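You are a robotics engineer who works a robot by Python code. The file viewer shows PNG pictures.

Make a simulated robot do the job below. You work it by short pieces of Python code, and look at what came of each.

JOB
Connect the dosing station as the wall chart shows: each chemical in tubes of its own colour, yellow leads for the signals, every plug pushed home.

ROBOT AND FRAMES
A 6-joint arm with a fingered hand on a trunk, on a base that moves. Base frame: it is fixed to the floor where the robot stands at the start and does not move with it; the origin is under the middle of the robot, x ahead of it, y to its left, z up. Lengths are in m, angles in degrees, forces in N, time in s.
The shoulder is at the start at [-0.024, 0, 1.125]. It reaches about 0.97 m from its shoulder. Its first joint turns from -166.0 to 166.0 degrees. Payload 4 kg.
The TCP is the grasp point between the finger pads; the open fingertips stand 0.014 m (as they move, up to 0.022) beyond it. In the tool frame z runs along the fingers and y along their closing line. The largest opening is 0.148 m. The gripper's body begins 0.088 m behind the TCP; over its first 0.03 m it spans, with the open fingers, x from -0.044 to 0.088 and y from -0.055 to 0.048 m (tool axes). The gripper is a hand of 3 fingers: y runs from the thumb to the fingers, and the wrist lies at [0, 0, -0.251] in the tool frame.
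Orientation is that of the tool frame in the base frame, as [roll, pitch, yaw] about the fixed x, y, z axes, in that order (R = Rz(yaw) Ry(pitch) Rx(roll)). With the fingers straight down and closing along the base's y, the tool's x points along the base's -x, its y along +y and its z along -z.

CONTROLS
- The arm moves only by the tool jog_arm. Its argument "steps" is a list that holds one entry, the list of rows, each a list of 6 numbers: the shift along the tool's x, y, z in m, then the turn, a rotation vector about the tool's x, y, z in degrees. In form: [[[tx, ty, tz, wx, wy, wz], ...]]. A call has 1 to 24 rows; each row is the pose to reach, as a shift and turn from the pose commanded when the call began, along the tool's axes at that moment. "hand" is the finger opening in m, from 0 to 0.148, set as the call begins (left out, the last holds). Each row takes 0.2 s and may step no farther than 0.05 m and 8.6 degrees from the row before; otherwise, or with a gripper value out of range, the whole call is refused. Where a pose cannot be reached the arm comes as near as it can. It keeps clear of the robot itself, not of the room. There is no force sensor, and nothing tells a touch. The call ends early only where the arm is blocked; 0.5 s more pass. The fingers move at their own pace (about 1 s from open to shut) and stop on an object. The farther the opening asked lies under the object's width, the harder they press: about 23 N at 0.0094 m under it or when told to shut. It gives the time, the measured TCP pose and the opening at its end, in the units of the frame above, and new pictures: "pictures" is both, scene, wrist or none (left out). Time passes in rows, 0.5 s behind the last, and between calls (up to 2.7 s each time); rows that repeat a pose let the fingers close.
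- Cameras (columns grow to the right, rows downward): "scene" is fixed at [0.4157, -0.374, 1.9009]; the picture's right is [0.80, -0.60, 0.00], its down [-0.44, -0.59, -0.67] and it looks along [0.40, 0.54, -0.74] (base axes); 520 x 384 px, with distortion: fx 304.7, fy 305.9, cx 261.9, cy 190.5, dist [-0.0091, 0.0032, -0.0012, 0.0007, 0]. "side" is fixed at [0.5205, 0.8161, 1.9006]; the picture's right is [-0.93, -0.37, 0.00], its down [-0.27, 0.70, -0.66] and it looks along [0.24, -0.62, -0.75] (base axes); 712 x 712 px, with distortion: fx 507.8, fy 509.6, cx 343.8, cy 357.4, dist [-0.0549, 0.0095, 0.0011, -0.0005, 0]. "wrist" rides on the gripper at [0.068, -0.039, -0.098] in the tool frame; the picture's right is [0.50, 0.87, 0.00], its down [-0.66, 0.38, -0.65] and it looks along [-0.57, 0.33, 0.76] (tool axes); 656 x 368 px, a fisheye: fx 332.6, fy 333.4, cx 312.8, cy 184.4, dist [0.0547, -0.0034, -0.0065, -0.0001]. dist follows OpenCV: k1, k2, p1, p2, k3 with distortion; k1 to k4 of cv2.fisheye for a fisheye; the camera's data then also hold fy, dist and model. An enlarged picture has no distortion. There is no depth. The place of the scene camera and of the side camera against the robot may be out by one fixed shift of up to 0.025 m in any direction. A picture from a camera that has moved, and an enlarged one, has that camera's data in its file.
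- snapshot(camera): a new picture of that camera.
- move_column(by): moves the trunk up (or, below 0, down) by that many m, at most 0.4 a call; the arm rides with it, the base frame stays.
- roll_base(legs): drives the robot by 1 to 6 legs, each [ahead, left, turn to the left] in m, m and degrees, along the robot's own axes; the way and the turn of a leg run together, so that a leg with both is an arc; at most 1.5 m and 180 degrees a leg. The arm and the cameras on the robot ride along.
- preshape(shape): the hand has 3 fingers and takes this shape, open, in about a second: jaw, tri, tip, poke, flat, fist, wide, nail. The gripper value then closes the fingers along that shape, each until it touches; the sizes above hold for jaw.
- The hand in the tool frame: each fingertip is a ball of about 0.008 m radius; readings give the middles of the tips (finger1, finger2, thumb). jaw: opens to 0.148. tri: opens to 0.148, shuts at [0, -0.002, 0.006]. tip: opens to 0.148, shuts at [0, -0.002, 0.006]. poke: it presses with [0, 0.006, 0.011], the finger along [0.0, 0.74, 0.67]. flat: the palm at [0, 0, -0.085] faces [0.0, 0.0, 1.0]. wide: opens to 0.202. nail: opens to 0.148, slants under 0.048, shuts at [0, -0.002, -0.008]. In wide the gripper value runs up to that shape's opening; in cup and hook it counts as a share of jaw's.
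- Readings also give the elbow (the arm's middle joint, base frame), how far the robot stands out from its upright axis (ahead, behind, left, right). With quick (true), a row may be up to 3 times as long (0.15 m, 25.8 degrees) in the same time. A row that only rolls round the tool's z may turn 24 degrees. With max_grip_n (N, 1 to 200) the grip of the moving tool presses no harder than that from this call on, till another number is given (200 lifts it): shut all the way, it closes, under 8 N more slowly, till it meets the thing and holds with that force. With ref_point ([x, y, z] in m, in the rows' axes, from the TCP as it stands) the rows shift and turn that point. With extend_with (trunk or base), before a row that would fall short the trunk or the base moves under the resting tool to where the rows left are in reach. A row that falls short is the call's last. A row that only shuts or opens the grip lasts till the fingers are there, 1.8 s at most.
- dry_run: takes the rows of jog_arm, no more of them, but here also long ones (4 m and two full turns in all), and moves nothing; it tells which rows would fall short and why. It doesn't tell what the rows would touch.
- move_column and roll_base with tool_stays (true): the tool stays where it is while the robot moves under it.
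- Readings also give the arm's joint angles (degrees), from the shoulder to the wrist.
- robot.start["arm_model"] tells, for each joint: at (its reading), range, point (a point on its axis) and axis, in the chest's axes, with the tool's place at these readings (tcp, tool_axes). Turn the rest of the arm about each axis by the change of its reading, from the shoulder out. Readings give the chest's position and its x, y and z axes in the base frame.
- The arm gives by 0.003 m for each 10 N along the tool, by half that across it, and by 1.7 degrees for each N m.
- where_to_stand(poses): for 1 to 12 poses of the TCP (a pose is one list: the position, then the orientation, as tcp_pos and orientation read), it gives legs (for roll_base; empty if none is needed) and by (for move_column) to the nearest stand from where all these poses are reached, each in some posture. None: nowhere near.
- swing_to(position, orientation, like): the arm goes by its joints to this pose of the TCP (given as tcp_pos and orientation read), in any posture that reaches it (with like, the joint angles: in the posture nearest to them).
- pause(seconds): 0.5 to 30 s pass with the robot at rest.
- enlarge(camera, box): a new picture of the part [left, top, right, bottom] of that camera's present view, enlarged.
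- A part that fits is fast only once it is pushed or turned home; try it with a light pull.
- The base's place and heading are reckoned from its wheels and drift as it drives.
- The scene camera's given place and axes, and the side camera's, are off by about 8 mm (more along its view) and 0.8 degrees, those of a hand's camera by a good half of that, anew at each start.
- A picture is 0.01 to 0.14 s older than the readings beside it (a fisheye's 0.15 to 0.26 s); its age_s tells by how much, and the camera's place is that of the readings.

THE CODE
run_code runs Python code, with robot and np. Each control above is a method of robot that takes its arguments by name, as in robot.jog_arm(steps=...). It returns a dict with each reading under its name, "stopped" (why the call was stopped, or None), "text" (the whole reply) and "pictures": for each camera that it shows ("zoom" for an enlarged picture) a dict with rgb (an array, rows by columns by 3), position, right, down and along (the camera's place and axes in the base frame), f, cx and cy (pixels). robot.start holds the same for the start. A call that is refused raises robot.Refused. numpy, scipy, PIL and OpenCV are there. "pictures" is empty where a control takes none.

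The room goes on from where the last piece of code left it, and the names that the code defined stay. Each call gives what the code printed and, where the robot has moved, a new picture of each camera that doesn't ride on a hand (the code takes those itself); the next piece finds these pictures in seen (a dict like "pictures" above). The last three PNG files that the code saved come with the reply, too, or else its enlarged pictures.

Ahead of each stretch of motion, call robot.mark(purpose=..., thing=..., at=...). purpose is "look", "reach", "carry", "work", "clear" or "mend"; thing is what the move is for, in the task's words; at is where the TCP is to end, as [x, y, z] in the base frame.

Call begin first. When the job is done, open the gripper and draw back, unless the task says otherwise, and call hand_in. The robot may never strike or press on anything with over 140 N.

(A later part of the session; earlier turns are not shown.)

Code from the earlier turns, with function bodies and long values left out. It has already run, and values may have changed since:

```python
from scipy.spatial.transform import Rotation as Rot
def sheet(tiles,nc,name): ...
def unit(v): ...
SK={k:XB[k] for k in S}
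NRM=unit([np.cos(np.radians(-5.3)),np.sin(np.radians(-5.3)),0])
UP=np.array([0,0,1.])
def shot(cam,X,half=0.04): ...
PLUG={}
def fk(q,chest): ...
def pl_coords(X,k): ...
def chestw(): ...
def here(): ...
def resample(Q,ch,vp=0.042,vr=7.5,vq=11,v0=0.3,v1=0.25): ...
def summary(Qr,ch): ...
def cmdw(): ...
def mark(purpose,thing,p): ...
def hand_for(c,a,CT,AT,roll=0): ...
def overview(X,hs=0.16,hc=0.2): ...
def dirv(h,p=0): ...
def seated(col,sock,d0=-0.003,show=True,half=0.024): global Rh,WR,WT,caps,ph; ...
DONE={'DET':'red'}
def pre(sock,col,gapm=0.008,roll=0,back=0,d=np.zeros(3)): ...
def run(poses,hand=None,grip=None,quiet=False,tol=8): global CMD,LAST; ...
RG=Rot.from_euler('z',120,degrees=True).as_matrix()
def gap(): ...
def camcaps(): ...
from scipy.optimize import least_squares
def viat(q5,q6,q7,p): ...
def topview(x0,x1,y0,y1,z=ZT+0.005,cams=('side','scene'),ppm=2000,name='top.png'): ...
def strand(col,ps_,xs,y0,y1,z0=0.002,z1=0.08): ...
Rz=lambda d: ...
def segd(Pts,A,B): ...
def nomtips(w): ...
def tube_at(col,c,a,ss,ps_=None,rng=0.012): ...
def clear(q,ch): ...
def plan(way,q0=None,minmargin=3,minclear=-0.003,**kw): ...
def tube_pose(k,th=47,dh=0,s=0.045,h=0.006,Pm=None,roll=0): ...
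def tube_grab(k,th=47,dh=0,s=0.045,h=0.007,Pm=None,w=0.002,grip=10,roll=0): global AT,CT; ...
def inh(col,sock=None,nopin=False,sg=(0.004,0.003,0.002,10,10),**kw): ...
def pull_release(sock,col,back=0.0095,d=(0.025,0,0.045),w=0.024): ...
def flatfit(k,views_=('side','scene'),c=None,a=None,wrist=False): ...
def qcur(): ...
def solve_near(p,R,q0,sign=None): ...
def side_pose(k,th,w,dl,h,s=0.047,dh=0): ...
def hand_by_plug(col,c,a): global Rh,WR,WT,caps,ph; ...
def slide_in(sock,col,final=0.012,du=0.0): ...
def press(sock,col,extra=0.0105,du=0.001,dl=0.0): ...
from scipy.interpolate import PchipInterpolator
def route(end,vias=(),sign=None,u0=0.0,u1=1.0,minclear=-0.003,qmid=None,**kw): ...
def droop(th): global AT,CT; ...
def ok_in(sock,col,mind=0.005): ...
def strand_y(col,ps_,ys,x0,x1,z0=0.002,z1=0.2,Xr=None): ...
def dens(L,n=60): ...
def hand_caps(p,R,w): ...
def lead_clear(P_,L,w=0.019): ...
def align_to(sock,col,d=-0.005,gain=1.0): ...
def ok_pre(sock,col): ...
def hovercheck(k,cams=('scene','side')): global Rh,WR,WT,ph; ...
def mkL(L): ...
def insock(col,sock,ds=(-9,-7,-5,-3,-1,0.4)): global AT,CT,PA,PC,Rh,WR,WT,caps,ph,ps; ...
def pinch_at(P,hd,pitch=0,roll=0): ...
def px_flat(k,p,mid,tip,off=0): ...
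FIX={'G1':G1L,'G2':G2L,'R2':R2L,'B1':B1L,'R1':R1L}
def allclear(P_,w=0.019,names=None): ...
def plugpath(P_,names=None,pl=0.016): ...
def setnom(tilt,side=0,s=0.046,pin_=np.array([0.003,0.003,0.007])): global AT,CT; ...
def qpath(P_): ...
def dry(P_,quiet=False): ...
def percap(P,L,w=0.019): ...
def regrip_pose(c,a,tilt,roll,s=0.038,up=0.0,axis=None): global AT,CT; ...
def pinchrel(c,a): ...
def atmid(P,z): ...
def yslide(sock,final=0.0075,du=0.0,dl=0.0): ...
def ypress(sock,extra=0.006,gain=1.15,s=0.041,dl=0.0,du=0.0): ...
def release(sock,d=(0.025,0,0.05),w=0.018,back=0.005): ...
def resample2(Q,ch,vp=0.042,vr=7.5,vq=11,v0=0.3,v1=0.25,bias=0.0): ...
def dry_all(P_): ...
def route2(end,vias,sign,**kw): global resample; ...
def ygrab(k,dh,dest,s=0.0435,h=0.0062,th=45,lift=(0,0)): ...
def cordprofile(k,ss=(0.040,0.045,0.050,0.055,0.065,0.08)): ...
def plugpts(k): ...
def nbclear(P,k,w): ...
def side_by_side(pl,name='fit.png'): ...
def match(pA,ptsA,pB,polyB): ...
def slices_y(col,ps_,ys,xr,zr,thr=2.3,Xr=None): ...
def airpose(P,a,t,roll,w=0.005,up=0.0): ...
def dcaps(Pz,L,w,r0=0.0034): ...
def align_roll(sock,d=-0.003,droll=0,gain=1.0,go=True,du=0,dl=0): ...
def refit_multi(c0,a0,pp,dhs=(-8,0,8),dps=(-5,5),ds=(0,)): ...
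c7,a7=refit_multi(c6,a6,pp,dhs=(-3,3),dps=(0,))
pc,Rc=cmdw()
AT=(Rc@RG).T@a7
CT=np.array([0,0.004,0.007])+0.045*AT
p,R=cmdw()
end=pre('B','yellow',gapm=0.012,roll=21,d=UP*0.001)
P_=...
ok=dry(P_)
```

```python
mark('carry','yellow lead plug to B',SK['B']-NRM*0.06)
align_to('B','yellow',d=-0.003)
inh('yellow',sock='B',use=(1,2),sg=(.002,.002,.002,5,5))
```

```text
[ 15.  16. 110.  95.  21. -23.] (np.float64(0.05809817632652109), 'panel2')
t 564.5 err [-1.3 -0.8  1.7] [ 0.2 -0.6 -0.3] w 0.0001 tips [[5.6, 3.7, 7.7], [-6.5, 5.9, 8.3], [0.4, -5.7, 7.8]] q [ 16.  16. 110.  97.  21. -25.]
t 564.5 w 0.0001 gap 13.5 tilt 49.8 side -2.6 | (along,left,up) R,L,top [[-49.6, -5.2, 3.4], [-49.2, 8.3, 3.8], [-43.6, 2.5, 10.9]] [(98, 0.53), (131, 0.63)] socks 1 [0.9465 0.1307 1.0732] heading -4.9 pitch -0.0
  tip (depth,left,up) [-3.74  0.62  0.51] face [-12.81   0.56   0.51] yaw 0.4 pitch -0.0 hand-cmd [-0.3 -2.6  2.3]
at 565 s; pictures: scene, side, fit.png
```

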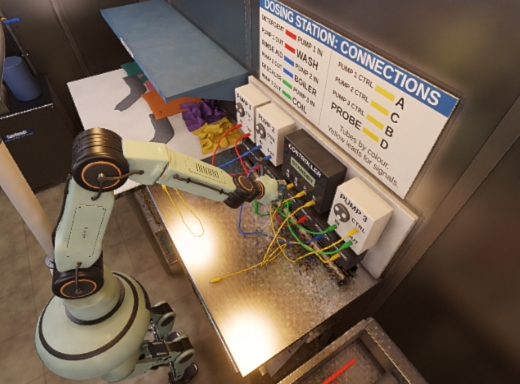

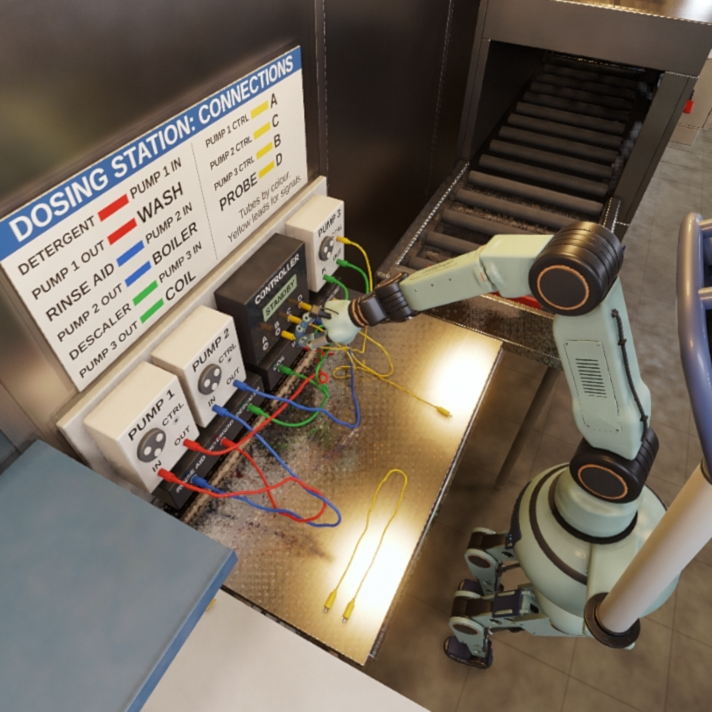

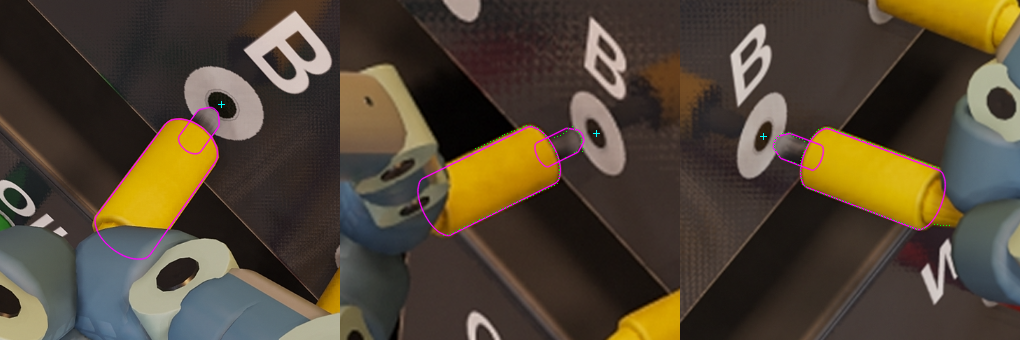

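```python
yslide('B',final=0.0055)
insock('yellow','B',ds=(-9,-7,-5,-3,-1))
```

```text
t 566.2 err [-2.1 -0.2  2.1] [ 0.2 -0.5 -0.4] w 0.0001 tips [[5.6, 3.7, 7.7], [-6.0, 5.6, 7.8], [0.4, -5.7, 7.8]] q [ 15.  17. 108.  95.  21. -23.]
B face [-6.14 -0.    0.02] yaw -0.3 pitch 0.4 [(78, 0.58), (107, 0.64)] pinch behind face 48.0 gap 13.0 hand-cmd [-1.4 -2.6  2.4]
at 566 s; pictures: scene, side, fit.png
```

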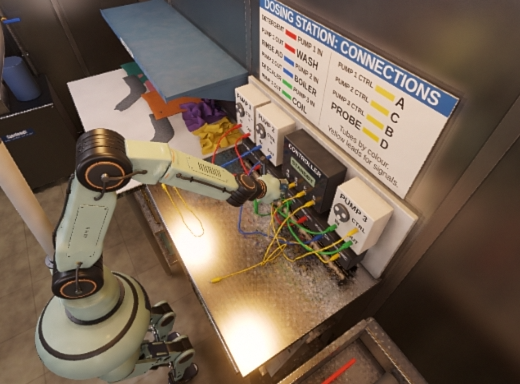

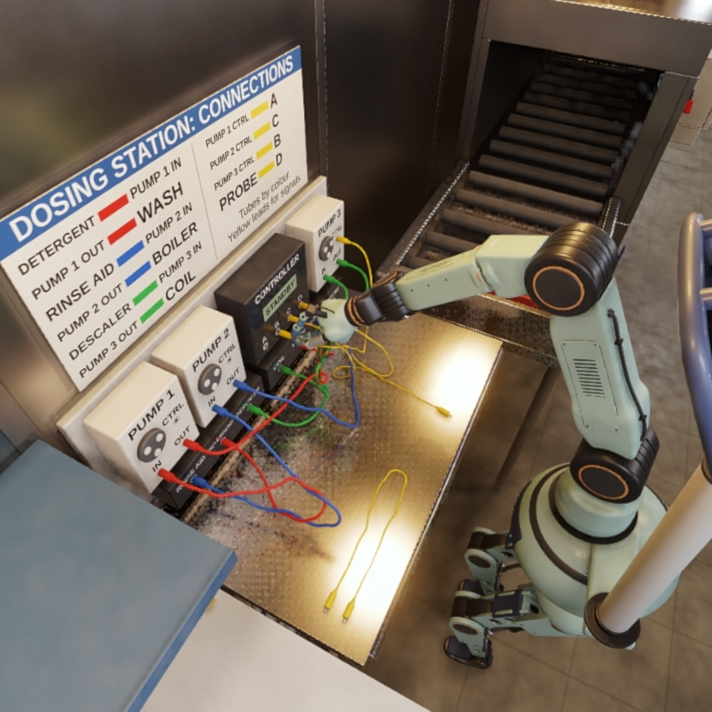

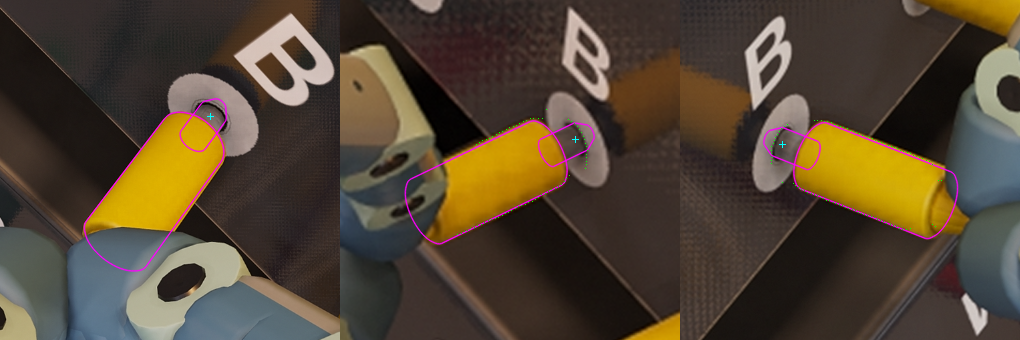

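```python
ypress('B',extra=0.0105,gain=1,s=0.045,du=-0.0015)
insock('yellow','B',ds=(-5,-3,-1,0.4))
```

```text
shift [16.6 -0.2 -1.2]
t 567.5 err [-6.3 -1.1  2.9] [ 0.3 -0.2 -0.1] w 0.0001 tips [[3.5, 5.0, 7.5], [-9.7, 0.0, 7.6], [0.0, -4.9, 8.0]] q [ 15.  18. 105.  91.  20. -19.]
B face [ 0.24  0.35 -0.2 ] yaw -2.6 pitch 5.2 [(52, 0.83), (99, 0.7)] pinch behind face 43.5 gap 10.9 hand-cmd [-5.5 -3.   3.1]
at 568 s; pictures: scene, side, fit.png
```

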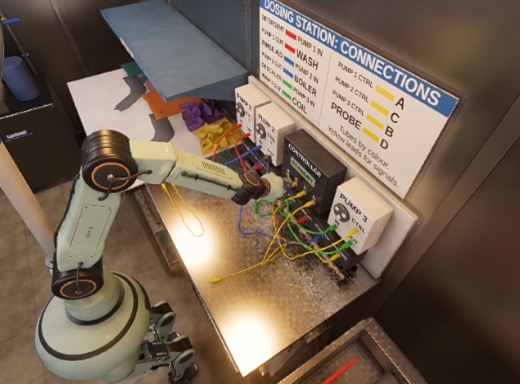

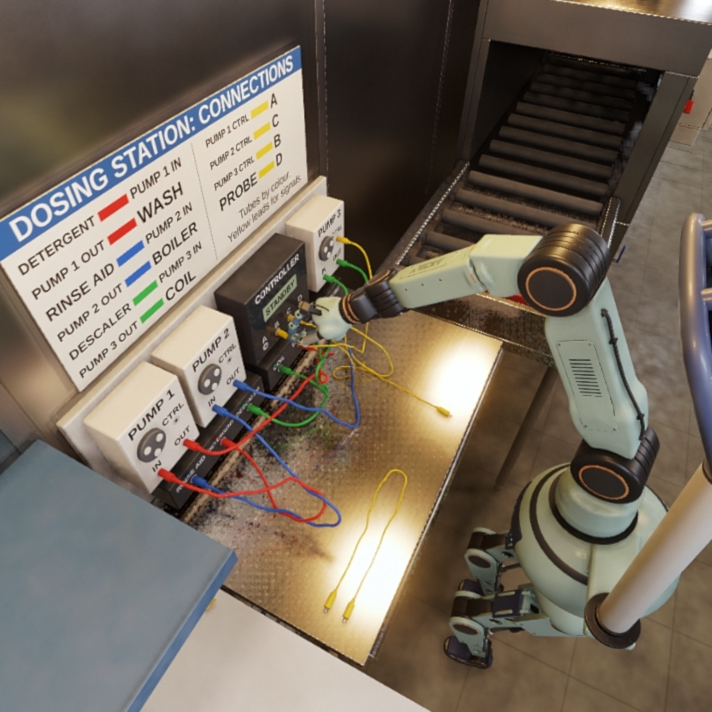

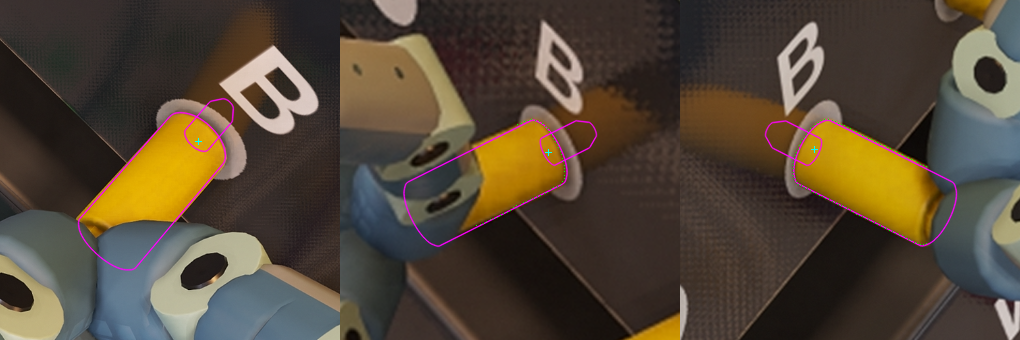

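```python
pull_release('B','yellow',back=0.008,d=(0.04,0.015,0.07),w=0.018)
DONE['B']=seated('yellow','B',0)
overview(np.array([0.72,0.12,0.96]),0.22,0.24)
```

```text
t 568.3 err [-1.2 -1.   2.7] [ 0.2 -0.5 -0.4] w 0.0001 tips [[3.5, 5.0, 7.5], [-9.7, 0.0, 7.6], [0.0, -4.9, 8.0]] q [ 15.  18. 106.  94.  21. -21.]
t 570.4 err [-0.8 -1.2  2.3] [ 0.2 -0.6 -0.4] w 0.0179 tips [[15.2, 7.9, 5.9], [-14.6, 9.4, 5.5], [0.0, -17.2, 5.8]] q [ 14.   7. 110.  75.  20.  -1.]
B face [ 0.34  0.16 -0.05] yaw -3.2 pitch 4.1 [(107, 0.59), (110, 0.71)]
at 570 s; pictures: scene, side, seat.png, v.png
```

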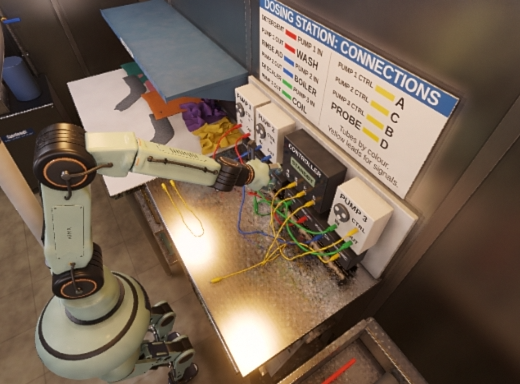

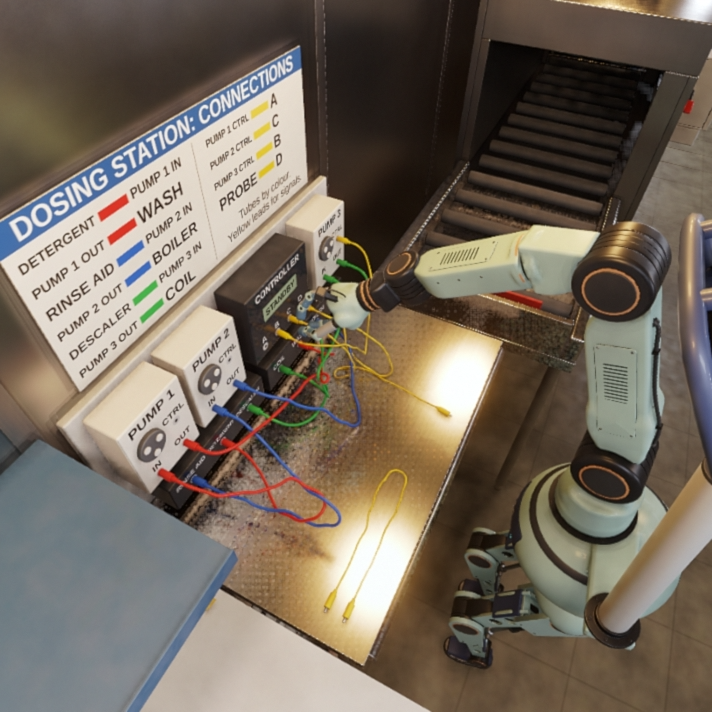

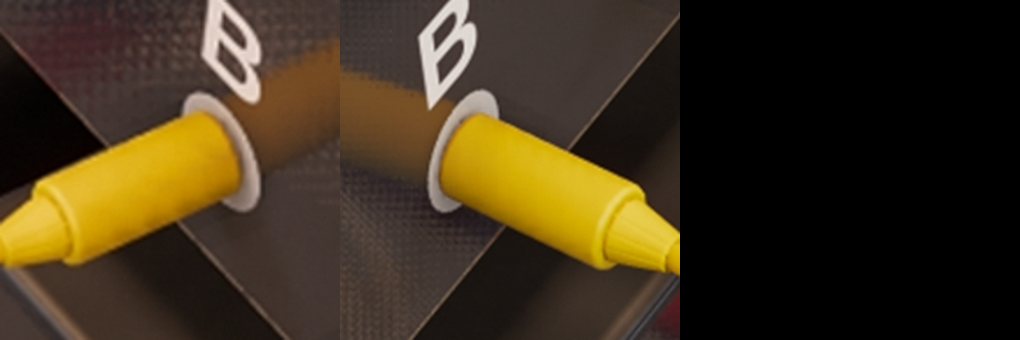

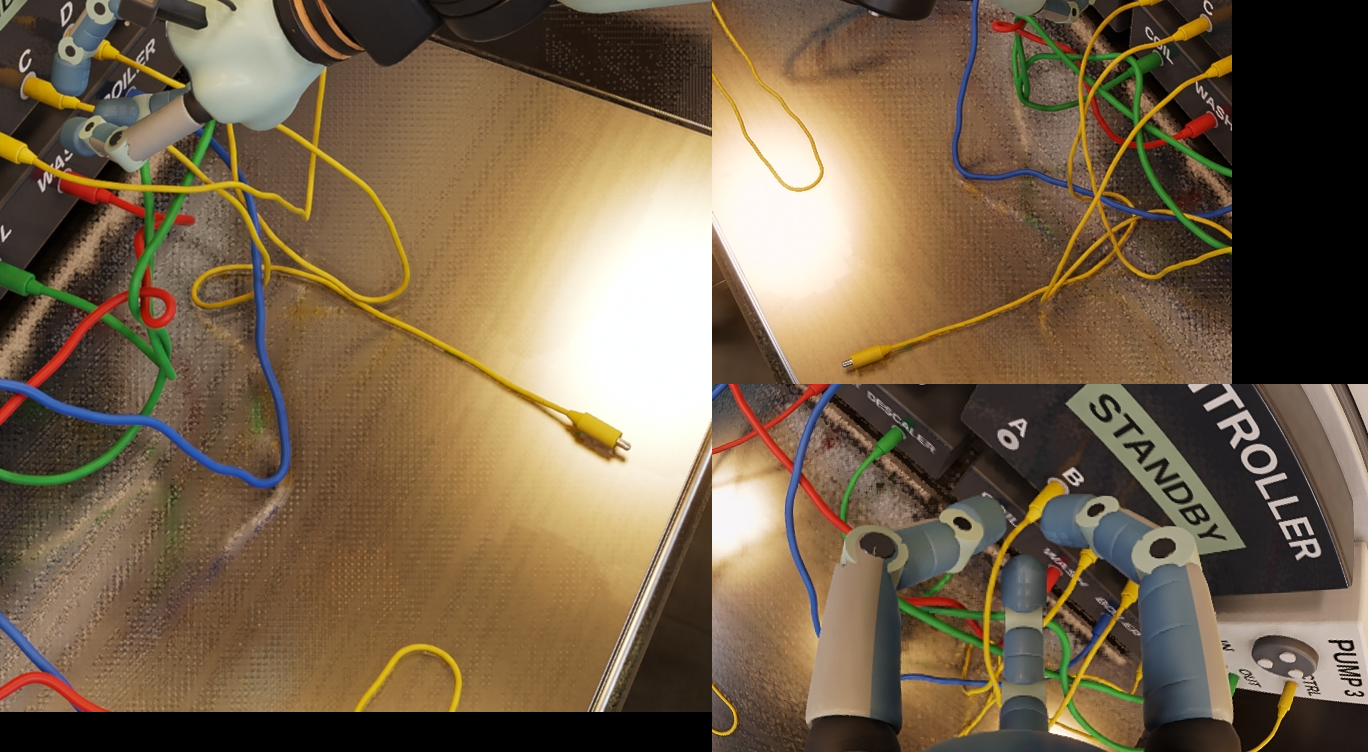

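```python
print({k_:('%.1f'%(pl_coords(v[0],k_)[0]*1e3),'%.1f'%np.degrees(np.arccos(v[1]@NRM))) for k_,v in DONE.items() if isinstance(v,tuple)})
k='Y4a'; tl=flatfit(k); sheet(tl,4,'fit.png'); cordprofile(k,(0.038,0.040,0.043,0.046,0.05,0.06)); c,a=PLUG[k]
Xc=np.array([0.81,0.04,1.0]); pD=shot('side',Xc,0.15); pS=shot('scene',Xc,0.19); side_by_side([pD,pS],'v.png')
for dh in (-8,0,8):
    P=tube_pose(k,47,dh,s=0.043,h=0.0075); print(dh,np.degrees(solve_near(*P,qcur(),1)).round(),(P[0]-0.251*P[1][:,2]).round(3)); allclear([P],0.016,('Y2D','Y4C','G1','G2'))
```

```text
{'C': ('0.5', '2.3'), 'B': ('0.3', '5.2')}
Y4a [0.5535 0.0747 0.8988] heading 164.2 pitch -0.2 [(159, 0.89), (152, 0.52)]
Y4a (behind,left,height,radius) [(38, -0.1, 5.8, 1.6), (40, 0.0, 5.3, 1.6), (43, -0.1, 4.9, 1.7), (46, -0.1, 4.5, 1.7), (50, -0.3, 3.9, 1.8), (60, -0.2, 2.8, 1.8)]
0 (712, 712, 3)
712 (385, 520, 3)
-8 [  24.   44.   90.    2.   86. -123.] [ 0.763 -0.012  1.079]
G1: 39/10
G2: 22/10
Y2D: 7/10
Y4C: 62/10
0 [  22.   44.   91.   -2.   85. -126.] [0.772 0.013 1.079]
G1: 29/10
G2: 22/10
Y2D: 2/10
Y4C: 44/10
8 [  19.   43.   92.   -7.   84. -129.] [0.777 0.038 1.079]
G1: 21/10
G2: 20/10
Y2D: 2/10
Y4C: 26/10
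at 570 s; pictures: fit.png, v.png
```

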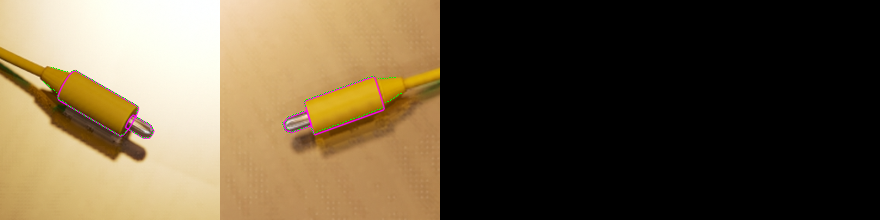

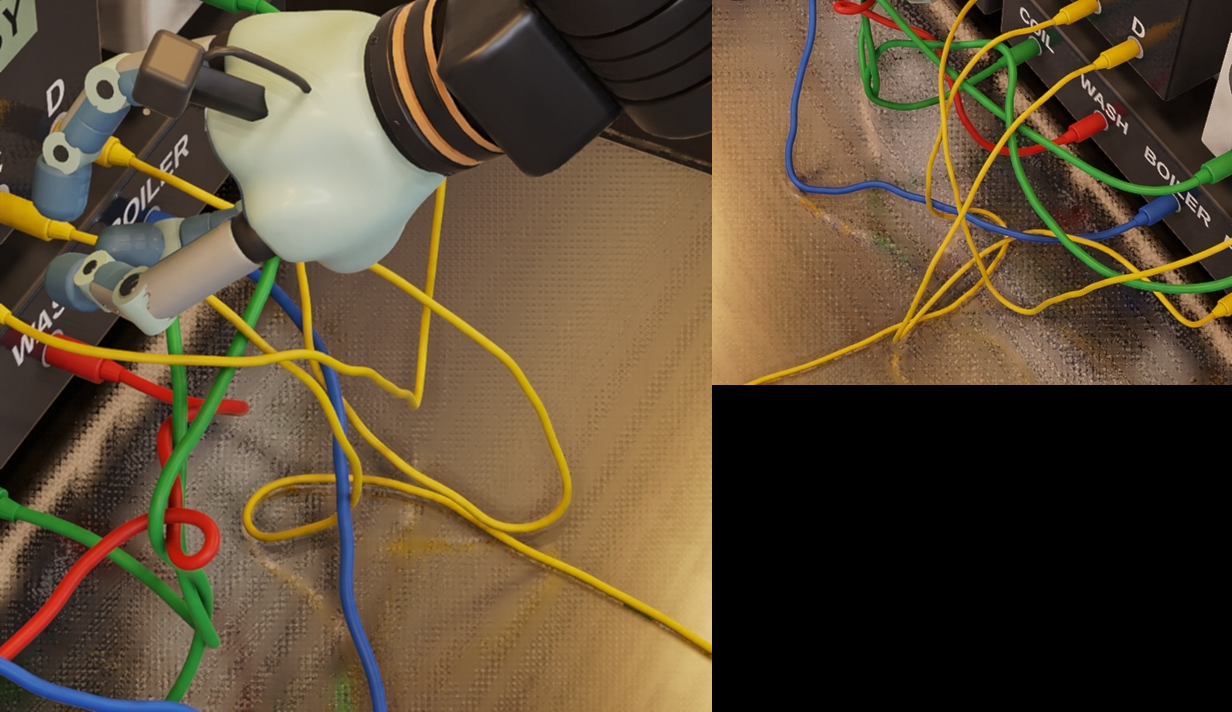

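```python
FIX['Y3']=dens(np.array([(0.923,0.132,1.073),(0.87,0.13,1.06),(0.83,0.11,1.04),(0.805,0.07,1.0),(0.80,0.02,0.96),(0.80,-0.01,0.955),(0.82,-0.06,1.03),(0.86,-0.10,1.12)]))
setnom(47); hov=tube_pose(k,47,0,s=0.043,h=0.04)
P_=route(hov,[(0.78,0.135,1.155),(0.69,0.10,1.085),(0.62,0.07,0.99)],sign=1,u0=0.05,u1=0.93,vp=.04,vr=8.0)
allclear(P_,0.016,('Y2D','Y4C','G1','G2','Y3')); ok=dry(P_); print(ok); assert ok[0]
mark('reach','free plug of the yellow lead from socket C',tube_pose(k,47,0,s=0.043,h=0.0062)[0])
run(P_,hand=0.017); hovercheck(k)
```

```text
rows 28 min clear 0.053 table0 at 27 margin 26 min|q6| 21 end q [  22.   40.   91.   -3.   89. -126.]
(0.850 0.150 1.153 h-9 p1 r20) (0.779 0.135 1.155 h15 p-2 r0) (0.736 0.120 1.134 h39 p-13 r-12) (0.702 0.105 1.098 h68 p-25 r-13) (0.673 0.093 1.066 h101 p-30 r-6) (0.644 0.080 1.029 h135 p-23 r1) (0.614 0.068 0.979 h161 p-8 r1) (0.595 0.063 0.940 h164 p-0 r0)
G1: 71/4 76/3 83/3 89/3 96/3 100/3 103/3 105/3 107/3 108/3 110/3 112/4 112/4 113/4 115/4 116/5 115/5 115/5 116/5 119/5 124/5 122/9 113/9 101/10 83/10 64/10 48/10 41/10
G2: 74/3 84/3 94/3 101/3 108/3 114/3 118/3 121/3 123/3 123/4 123/4 123/4 123/4 125/4 125/5 124/5 123/5 124/5 127/5 131/5 132/9 124/9 113/9 101/10 82/10 64/10 49/10 41/10
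Y2D: 106/4 109/4 112/4 115/4 119/4 122/4 122/4 121/4 118/4 116/4 113/4 110/4 108/4 106/4 105/4 104/4 103/5 101/5 99/5 99/5 99/5 98/9 86/9 74/9 61/9 48/9 34/10 26/10
Y4C: 67/4 76/3 84/3 91/3 97/3 101/3 104/3 105/3 106/3 106/3 107/3 106/3 106/3 105/4 105/4 105/4 105/4 105/5 102/5 101/5 100/5 101/5 104/5 97/9 84/9 73/10 64/10 59/10
Y3: 66/3 77/3 86/3 94/3 100/3 104/3 106/3 107/3 107/3 107/3 107/3 108/3 108/3 108/4 107/4 106/4 106/4 106/4 104/5 102/5 101/5 102/5 106/5 96/9 85/9 73/9 65/10 59/10
every row is in reach
(True, 'every row is in reach')
t 573.6 err [-0.9 -1.3 -0.3] [ 0.4 -0.4  0.1] w 0.0174 tips [[15.2, 7.9, 5.9], [-13.8, 8.6, 6.6], [0.0, -17.2, 5.8]] q [ 29.   6. 110.  32.  58. -70.]
t 576.8 err [0.2 0.1 0.6] [ 0.2 -0.5 -0.2] w 0.0174 tips [[15.2, 7.9, 5.9], [-13.8, 8.6, 6.6], [0.0, -17.2, 5.8]] q [  22.   40.   92.   -2.   88. -126.]
socks 0 true-cmd [0.2 0.1 0.6]
f1 over table 56.7 along -28.0 lat 0.6 up 50.4 dist 50.4
f2 over table 38.4 along -44.5 lat -14.6 up 32.0 dist 35.2
th over table 38.1 along -45.6 lat 14.7 up 31.7 dist 34.9
at 577 s; pictures: scene, side, fit.png
```

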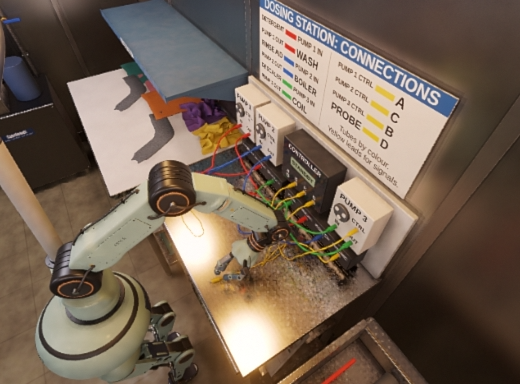

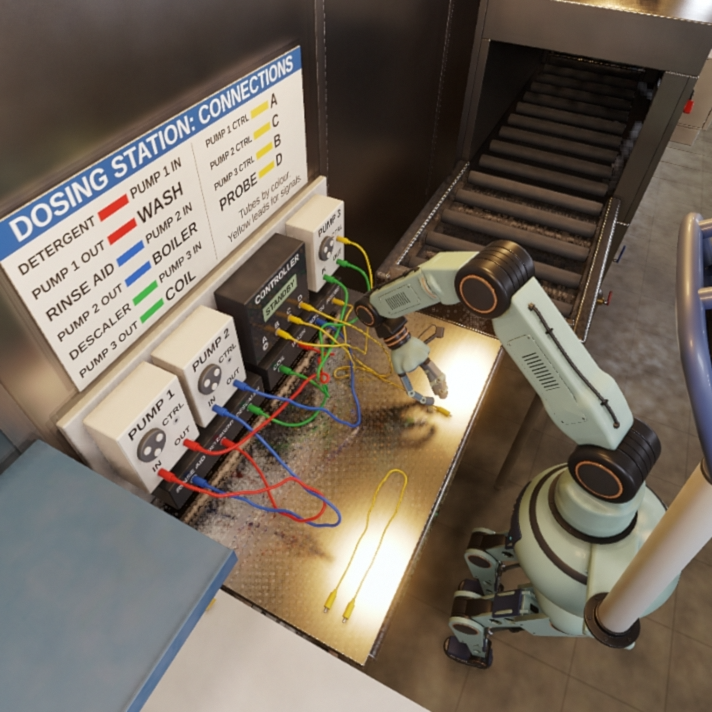

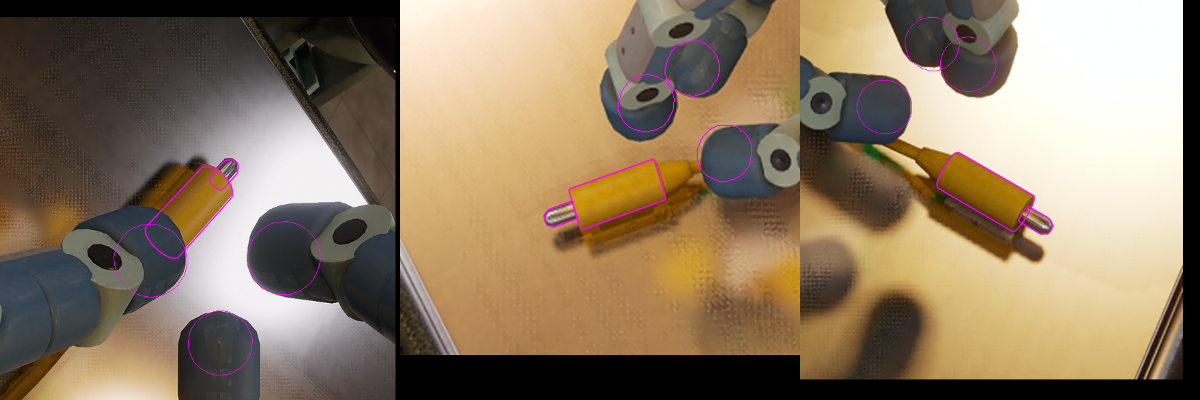

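```python
ygrab(k,0,'P2CTRL',s=0.0415,h=0.006,th=47,lift=(0.1,0.1))
inh('yellow',use=(1,2))
```

```text
t 578.1 err [-0.4 -2.5  3.9] [-0.1 -0.2 -0.3] w 0.0174 tips [[15.2, 7.9, 5.9], [-12.6, 9.6, 5.1], [0.0, -13.1, 3.4]] q [  22.   43.   91.   -2.   85. -126.]
t 579.2 err [-0.3 -0.7  2.2] [-0.  -0.3 -0.3] w 0.0 tips [[9.4, 6.7, 5.5], [-6.7, 5.9, 8.4], [-0.4, -5.6, 7.2]] q [  22.   43.   91.   -2.   85. -126.]
gap 13.2
t 580.4 err [-0.4 -2.3  0.7] [ 0.1 -0.5 -0.1] w 0.0 tips [[6.8, 4.6, 6.7], [-6.3, 4.9, 7.2], [-0.4, -5.6, 7.2]] q [  22.   41.   91.   -2.   87. -126.]
gap 12.0
t 580.4 w 0.0 gap 12.0 tilt 53.1 side -2.9 | (along,left,up) R,L,top [[-43.2, -6.2, 2.2], [-42.7, 5.8, 2.1], [-36.6, 0.2, 11.5]] [(135, 0.94), (141, 0.87)] socks 0 [0.5515 0.0746 0.9142] heading 166.9 pitch -6.6
at 580 s; pictures: scene, side, fit.png
```

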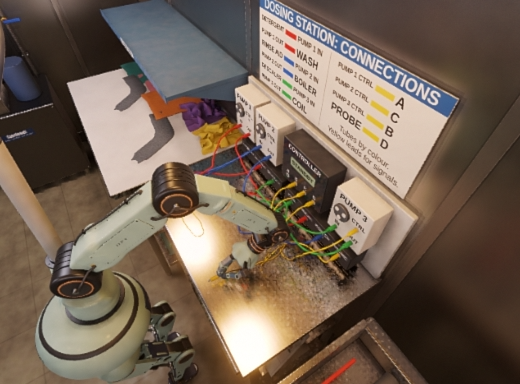

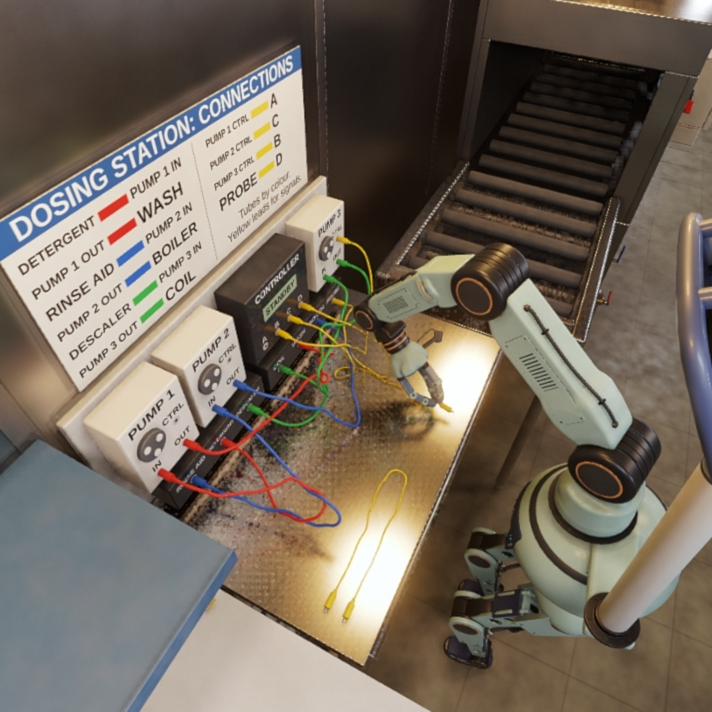

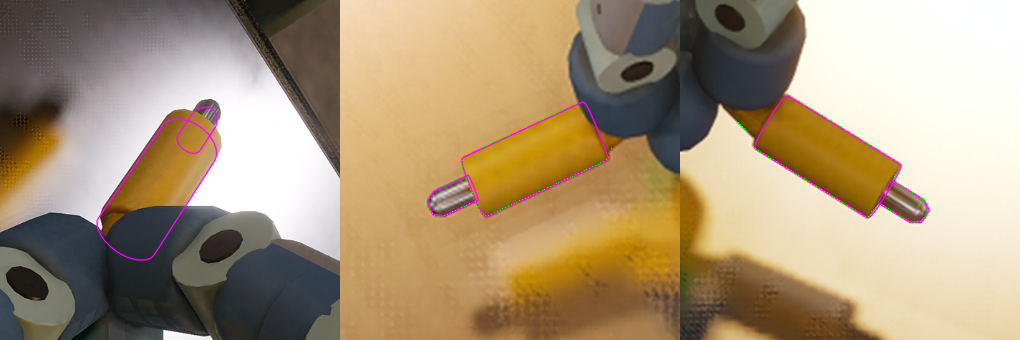

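```python
droop(52); ph=cmdw()[0]+np.array([-0.001,-0.001,0.002])
for roll in (-15,-8,0):
    end=pre('P2CTRL','yellow',gapm=0.012,roll=roll,d=UP*0.001); print(roll,end[0].round(4),np.degrees(solve_near(*end,qcur(),1)).round())
end=pre('P2CTRL','yellow',gapm=0.012,roll=-8,d=UP*0.001)
P_=route(end,[(0.61,0.12,0.97),(0.65,0.21,1.035),(0.72,0.275,1.11),(0.81,0.297,1.15)],sign=1,u0=0.04,u1=0.86,vp=.03,vr=7.5)
allclear(P_,0.002,('G1','R2','B2','Y3','Y2D')); plugpath(P_,pl=0.009); ok=dry(P_); print(ok)
```

```text
-15 [0.9082 0.3031 1.1499] [-19.  15. 101. -76.  33. 137.]
-8 [0.9081 0.3021 1.1503] [-17.  13. 102. -73.  27. 139.]
0 [0.908  0.3008 1.1506] [-14.  12. 103. -69.  20. 140.]
rows 37 min clear 0.053 table0 at 0 margin 24 min|q6| 27 end q [-17.  13. 102. -73.  27. 139.]
(0.599 0.081 0.940 h169 p-6 r1) (0.624 0.159 0.997 h171 p-29 r30) (0.651 0.212 1.036 h161 p-66 r16) (0.684 0.251 1.078 h37 p-68 r-20) (0.728 0.278 1.116 h17 p-33 r-38) (0.804 0.296 1.150 h2 p-7 r-18) (0.908 0.302 1.150 h-5 p-0 r-8) (0.908 0.302 1.150 h-5 p-0 r-8)
G1: 39/10 49/10 64/10 74/10 81/10 92/10 101/9 112/9 121/9 125/5 124/5 124/5 124/5 126/5 130/5 134/5 137/4 138/4 139/4 140/4 139/3 138/3 137/3 136/3 135/3 133/3 132/3 131/3 131/3 130/3 129/3 125/4 123/4 124/4 125/5 125/5 126/5
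R2: 88/10 71/10 65/10 62/10 65/10 73/10 81/9 91/9 100/9 108/9 109/5 106/5 104/5 105/5 107/5 111/5 115/4 116/4 116/4 116/4 116/3 115/3 113/3 110/0 104/0 99/0 94/0 90/0 86/0 80/6 73/6 65/6 61/6 64/7 67/7 68/8 68/8
B2: 80/9 85/9 86/5 86/5 87/5 87/5 87/5 88/5 89/5 91/5 93/5 96/5 101/5 106/5 110/4 112/4 114/3 113/3 113/3 111/0 108/0 105/0 104/0 103/0 102/0 102/0 101/0 99/0 95/6 90/6 83/6 75/6 68/6 64/6 61/6 60/6 59/6
Y2D: 29/10 55/10 83/10 108/9 128/9 146/8 160/8 174/8 186/6 194/3 202/3 208/4 212/4 216/4 220/4 224/4 228/4 231/4 235/4 238/4 241/4 243/4 245/4 247/4 247/4 248/4 248/4 248/4 248/4 248/4 247/4 245/4 242/5 238/5 236/5 235/5 234/5
Y3: 51/10 55/10 63/10 78/10 93/9 109/9 123/9 136/9 149/9 151/5 152/5 154/5 157/5 161/5 166/5 169/4 171/4 174/4 176/4 179/4 181/3 182/3 183/3 183/3 183/3 183/3 182/3 180/3 178/3 176/3 172/4 166/4 160/4 157/4 155/4 154/4 153/4
plug-to-tubes 140Y2D 147Y2D 153Y2D 149B2 146B2 143B2 142B2 142B2 140B2 139B2 138B2 135B2 128B2 122B2 116B2 111B2 105B2 100B2 95B2 90B2 85B2 79B2 75B2 72B2 72B2 69R2 63R2 60R2 60R2 64R2 70R2 73B2 71B2 68B2 68B2 68B2 68B2
every row is in reach
(True, 'every row is in reach')
at 580 s; pictures: scene, side
```

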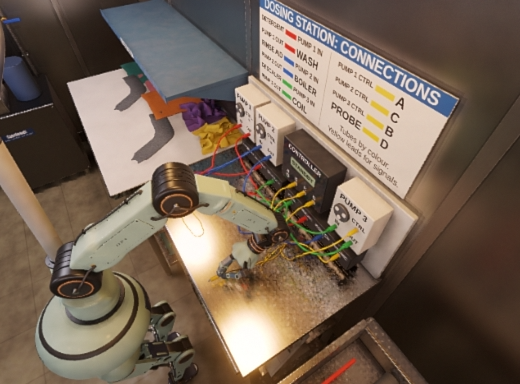

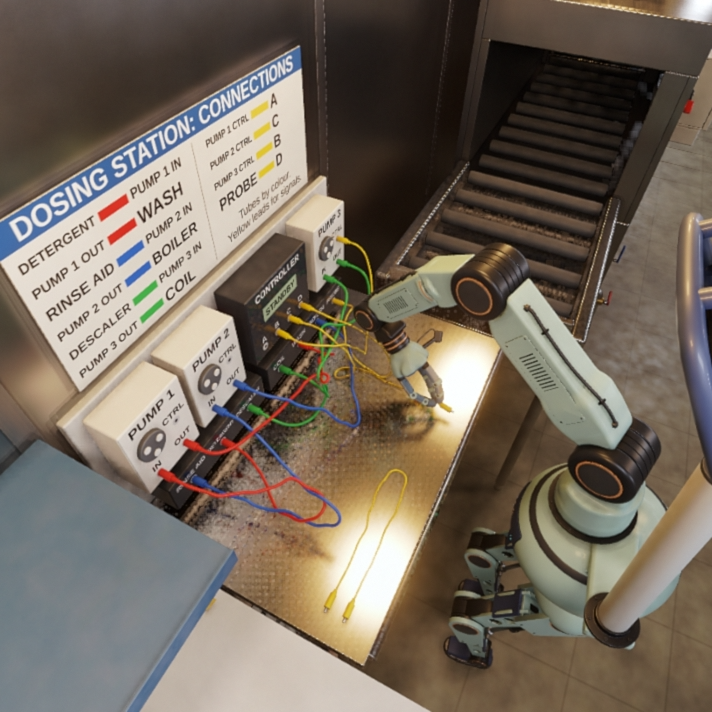

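```python
def cartroute(keys,end,sign=1,n=60,**kw):
    """keys: (pinch position, heading, pitch, roll); smooth path through them, solved by following the nearest posture"""
    ch=chestw(); q0=qcur(); p0,R0=cmdw(); Ps=[p0]; Rs=[R0]
    for p,h,pt,rl in keys:
        aa=dirv(h)*np.cos(np.radians(pt))+UP*np.sin(np.radians(pt)); _,Rg=hand_for(np.zeros(3),aa,CT,AT,rl); Ps.append(np.array(p,float)); Rs.append(Rg@RG.T)
    Ps.append(end[0]); Rs.append(end[1]); Ps=np.array(Ps)
    from scipy.spatial.transform import RotationSpline
    d=np.r_[0,np.cumsum([np.linalg.norm(Ps[i+1]-Ps[i])/0.03+np.degrees(np.linalg.norm(Rot.from_matrix(Rs[i+1]@Rs[i].T).as_rotvec()))/7.5 for i in range(len(Ps)-1)])]
    f=PchipInterpolator(d,Ps); g=RotationSpline(d,Rot.from_matrix(Rs)); Q=[q0]
    for u in np.linspace(0,d[-1],n)[1:]:
        p,R=f(u),g(u).as_matrix()
        def res(q): t,Rq=fk(q,ch)[:2]; return np.r_[(t-p)*5,Rot.from_matrix(Rq@R.T).as_rotvec()]
        Q.append(least_squares(res,Q[-1]).x)
    Qr=resample(np.array(Q),ch,**kw); summary(Qr,ch); P_=[fk(q,ch)[:2] for q in Qr]
    print(' '.join('[%d %d %d]'%tuple(np.degrees(q[3:])) for q in Qr[::3])); return P_
P_=cartroute([((0.612,0.13,0.975),135,0,0),((0.66,0.22,1.04),90,-4,0),((0.73,0.278,1.115),45,-18,-3),((0.81,0.297,1.158),12,-20,-8)],end,vp=.03,vr=7.5)
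allclear(P_,0.002,('G1','R2','B2','Y3','Y2D')); plugpath(P_,pl=0.009); ok=dry(P_); print(ok)
```

```text
rows 35 min clear 0.048 table0 at 0 margin 22 min|q6| 26 end q [-17.  13. 102. -73.  27. 139.]
[0 88 -123] [15 92 -110] [30 88 -98] [45 77 -86] [55 61 -69] [51 42 -39] [33 33 -6] [12 31 26] [-9 33 58] [-33 28 91] [-59 25 123] [-70 26 136]
G1: 38/10 45/10 54/10 65/10 80/10 97/10 114/10 123/9 125/5 120/5 117/5 115/5 114/5 115/5 118/5 121/5 123/4 123/4 124/4 125/4 126/4 128/4 129/4 131/4 132/4 130/4 129/4 128/4 128/4 129/4 128/5 127/5 126/5 126/5 126/5
R2: 110/10 118/10 124/10 127/9 130/9 131/9 130/9 128/5 119/5 111/5 104/5 99/5 96/5 95/5 97/5 98/4 99/4 99/4 99/3 96/3 93/3 91/3 89/3 86/3 83/3 78/3 72/6 68/6 67/6 69/6 70/7 70/7 70/7 69/8 68/8
B2: 82/9 87/9 88/5 86/5 86/5 88/5 92/5 97/5 102/4 102/4 101/4 101/4 101/4 101/4 101/3 99/3 98/3 98/3 98/3 99/3 99/3 100/3 99/3 97/3 93/3 87/3 81/6 76/6 73/6 69/6 66/6 63/6 61/6 60/6 59/6
Y2D: 21/10 27/10 35/10 45/10 57/10 70/10 84/9 100/9 117/9 134/9 152/9 170/9 184/5 192/5 200/5 207/5 213/5 217/5 221/5 225/5 229/5 233/5 236/5 240/5 243/5 243/5 243/5 242/5 240/5 238/5 237/5 236/5 235/5 235/5 234/5
Y3: 55/10 57/10 59/10 66/10 77/10 91/9 101/9 110/9 120/9 126/5 128/5 130/5 134/5 140/5 147/5 153/5 158/5 163/5 167/5 170/5 173/4 174/4 174/4 174/4 174/4 170/4 167/4 164/4 161/4 159/4 157/4 156/4 155/4 154/4 153/4
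plug-to-tubes 139Y2D 145Y2D 152Y2D 151B2 147B2 143B2 141B2 137B2 134B2 132B2 130B2 126B2 121B2 111B2 104B2 99B2 94B2 87R2 79R2 73R2 68R2 65R2 62R2 62R2 64R2 67R2 70B2 69B2 69B2 68B2 68B2 69B2 69B2 69B2 68B2
every row is in reach
(True, 'every row is in reach')
at 580 s; pictures: scene, side
```

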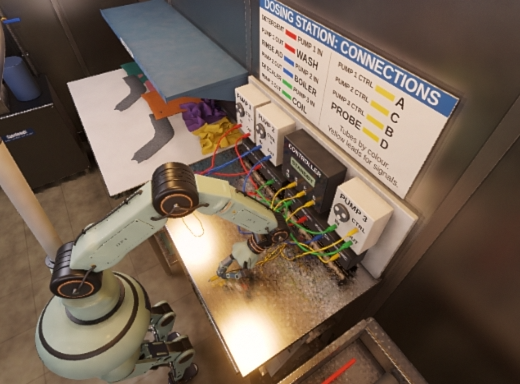

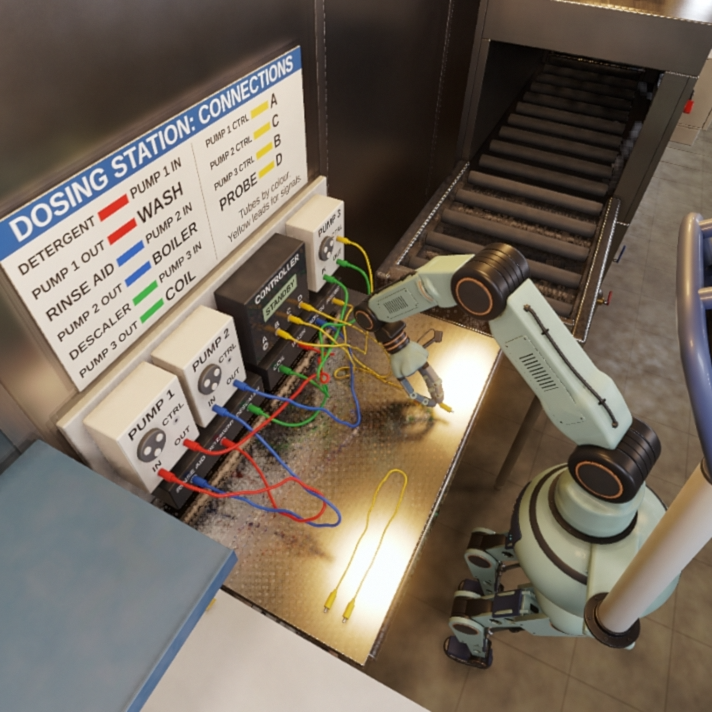

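```python
mark('carry','yellow lead plug to PUMP 2 CTRL',end[0]); run(P_[:17]); print(gap(),cmdw()[0])
overview(np.array([0.77,0.15,1.0]),0.19,0.22)
```

```text
t 584.2 err [-2.2 -1.3  3. ] [-0.1 -0.3  0. ] w 0.0 tips [[6.6, 4.0, 5.6], [-5.8, 6.7, 6.5], [-0.4, -5.6, 7.2]] q [  8.  -4. 122.  46.  39. -28.]
13.451393979807445 [0.7232 0.2749 1.1095]
at 585 s; pictures: scene, side, v.png
```

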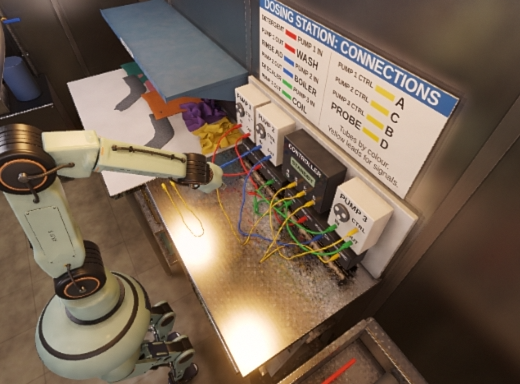

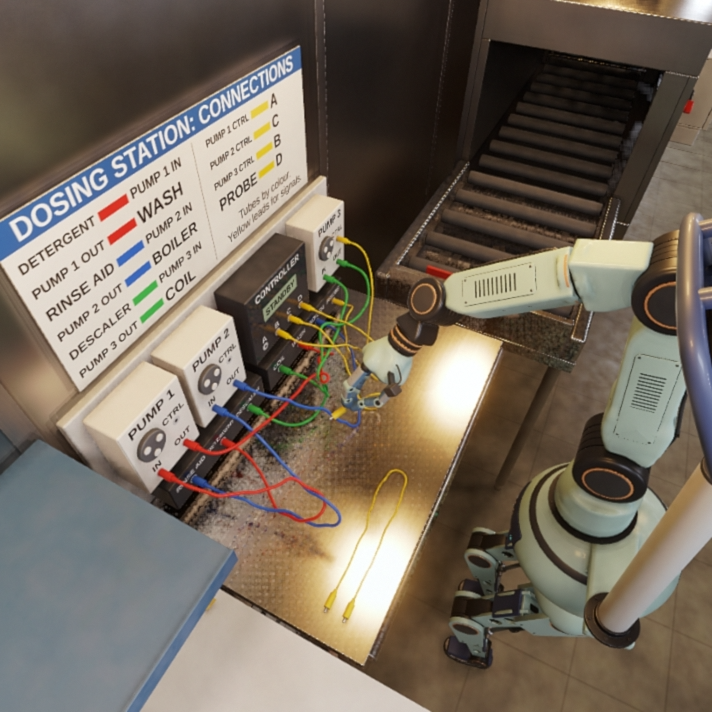

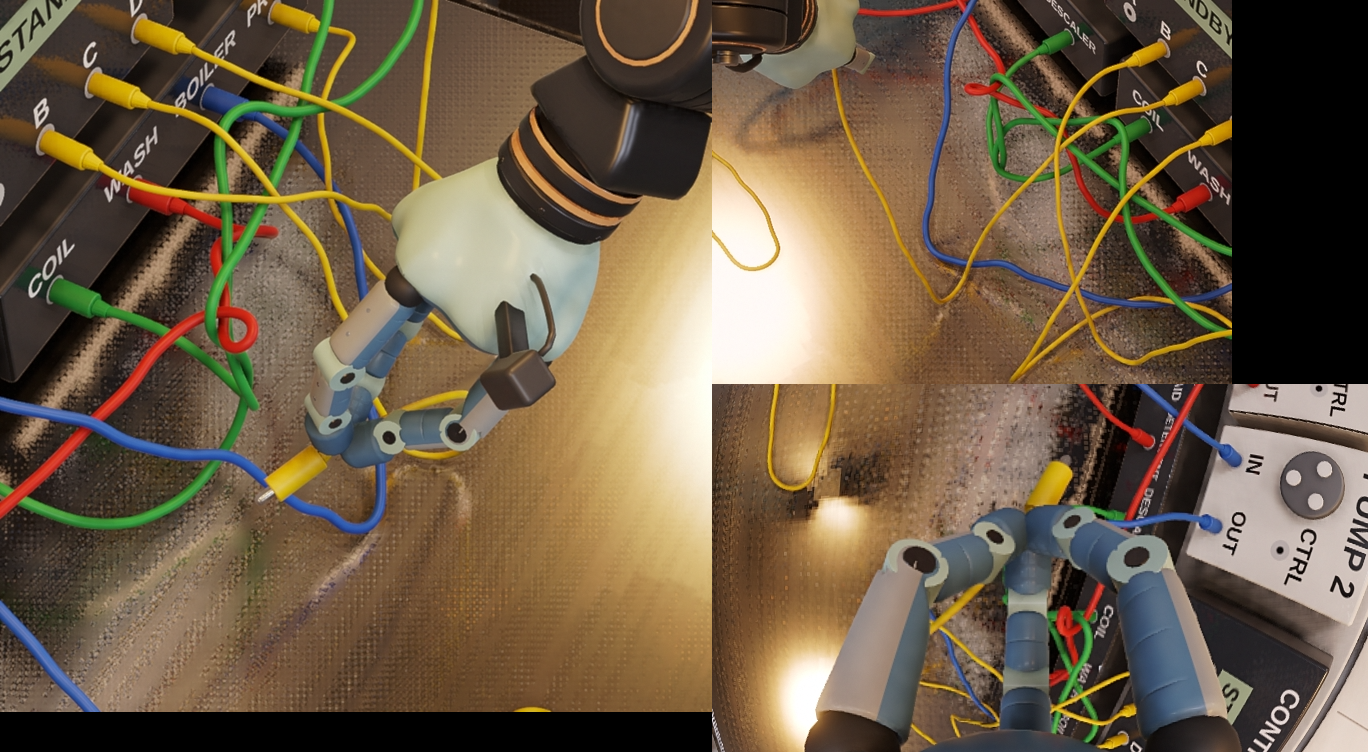

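```python
run(P_[17:]); print(gap())
inh('yellow',sock='P2CTRL',use=(0,1,2),sg=(0.004,0.004,0.004,12,12))
```

```text
t 588.8 err [-1.5 -2.6  2.7] [-0.  -0.3  0.1] w 0.0 tips [[6.6, 4.0, 5.6], [-5.8, 6.7, 6.5], [-0.4, -5.6, 7.2]] q [-17.  13. 102. -73.  27. 139.]
13.451393979807445
t 588.8 w 0.0 gap 13.5 tilt 50.7 side -10.3 | (along,left,up) R,L,top [[-46.6, -6.5, 4.2], [-44.6, 6.7, 2.6], [-39.9, 1.0, 12.0]] [(116, 0.68), (105, 0.98), (119, 0.92)] socks 1 [0.956  0.298  1.1441] heading 2.3 pitch 0.6
  tip (depth,left,up) [-9.75  5.19  1.62] face [-18.74   3.99   1.53] yaw 7.6 pitch 0.6 hand-cmd [-1.  -2.1  2.4]
at 589 s; pictures: scene, side, fit.png
```

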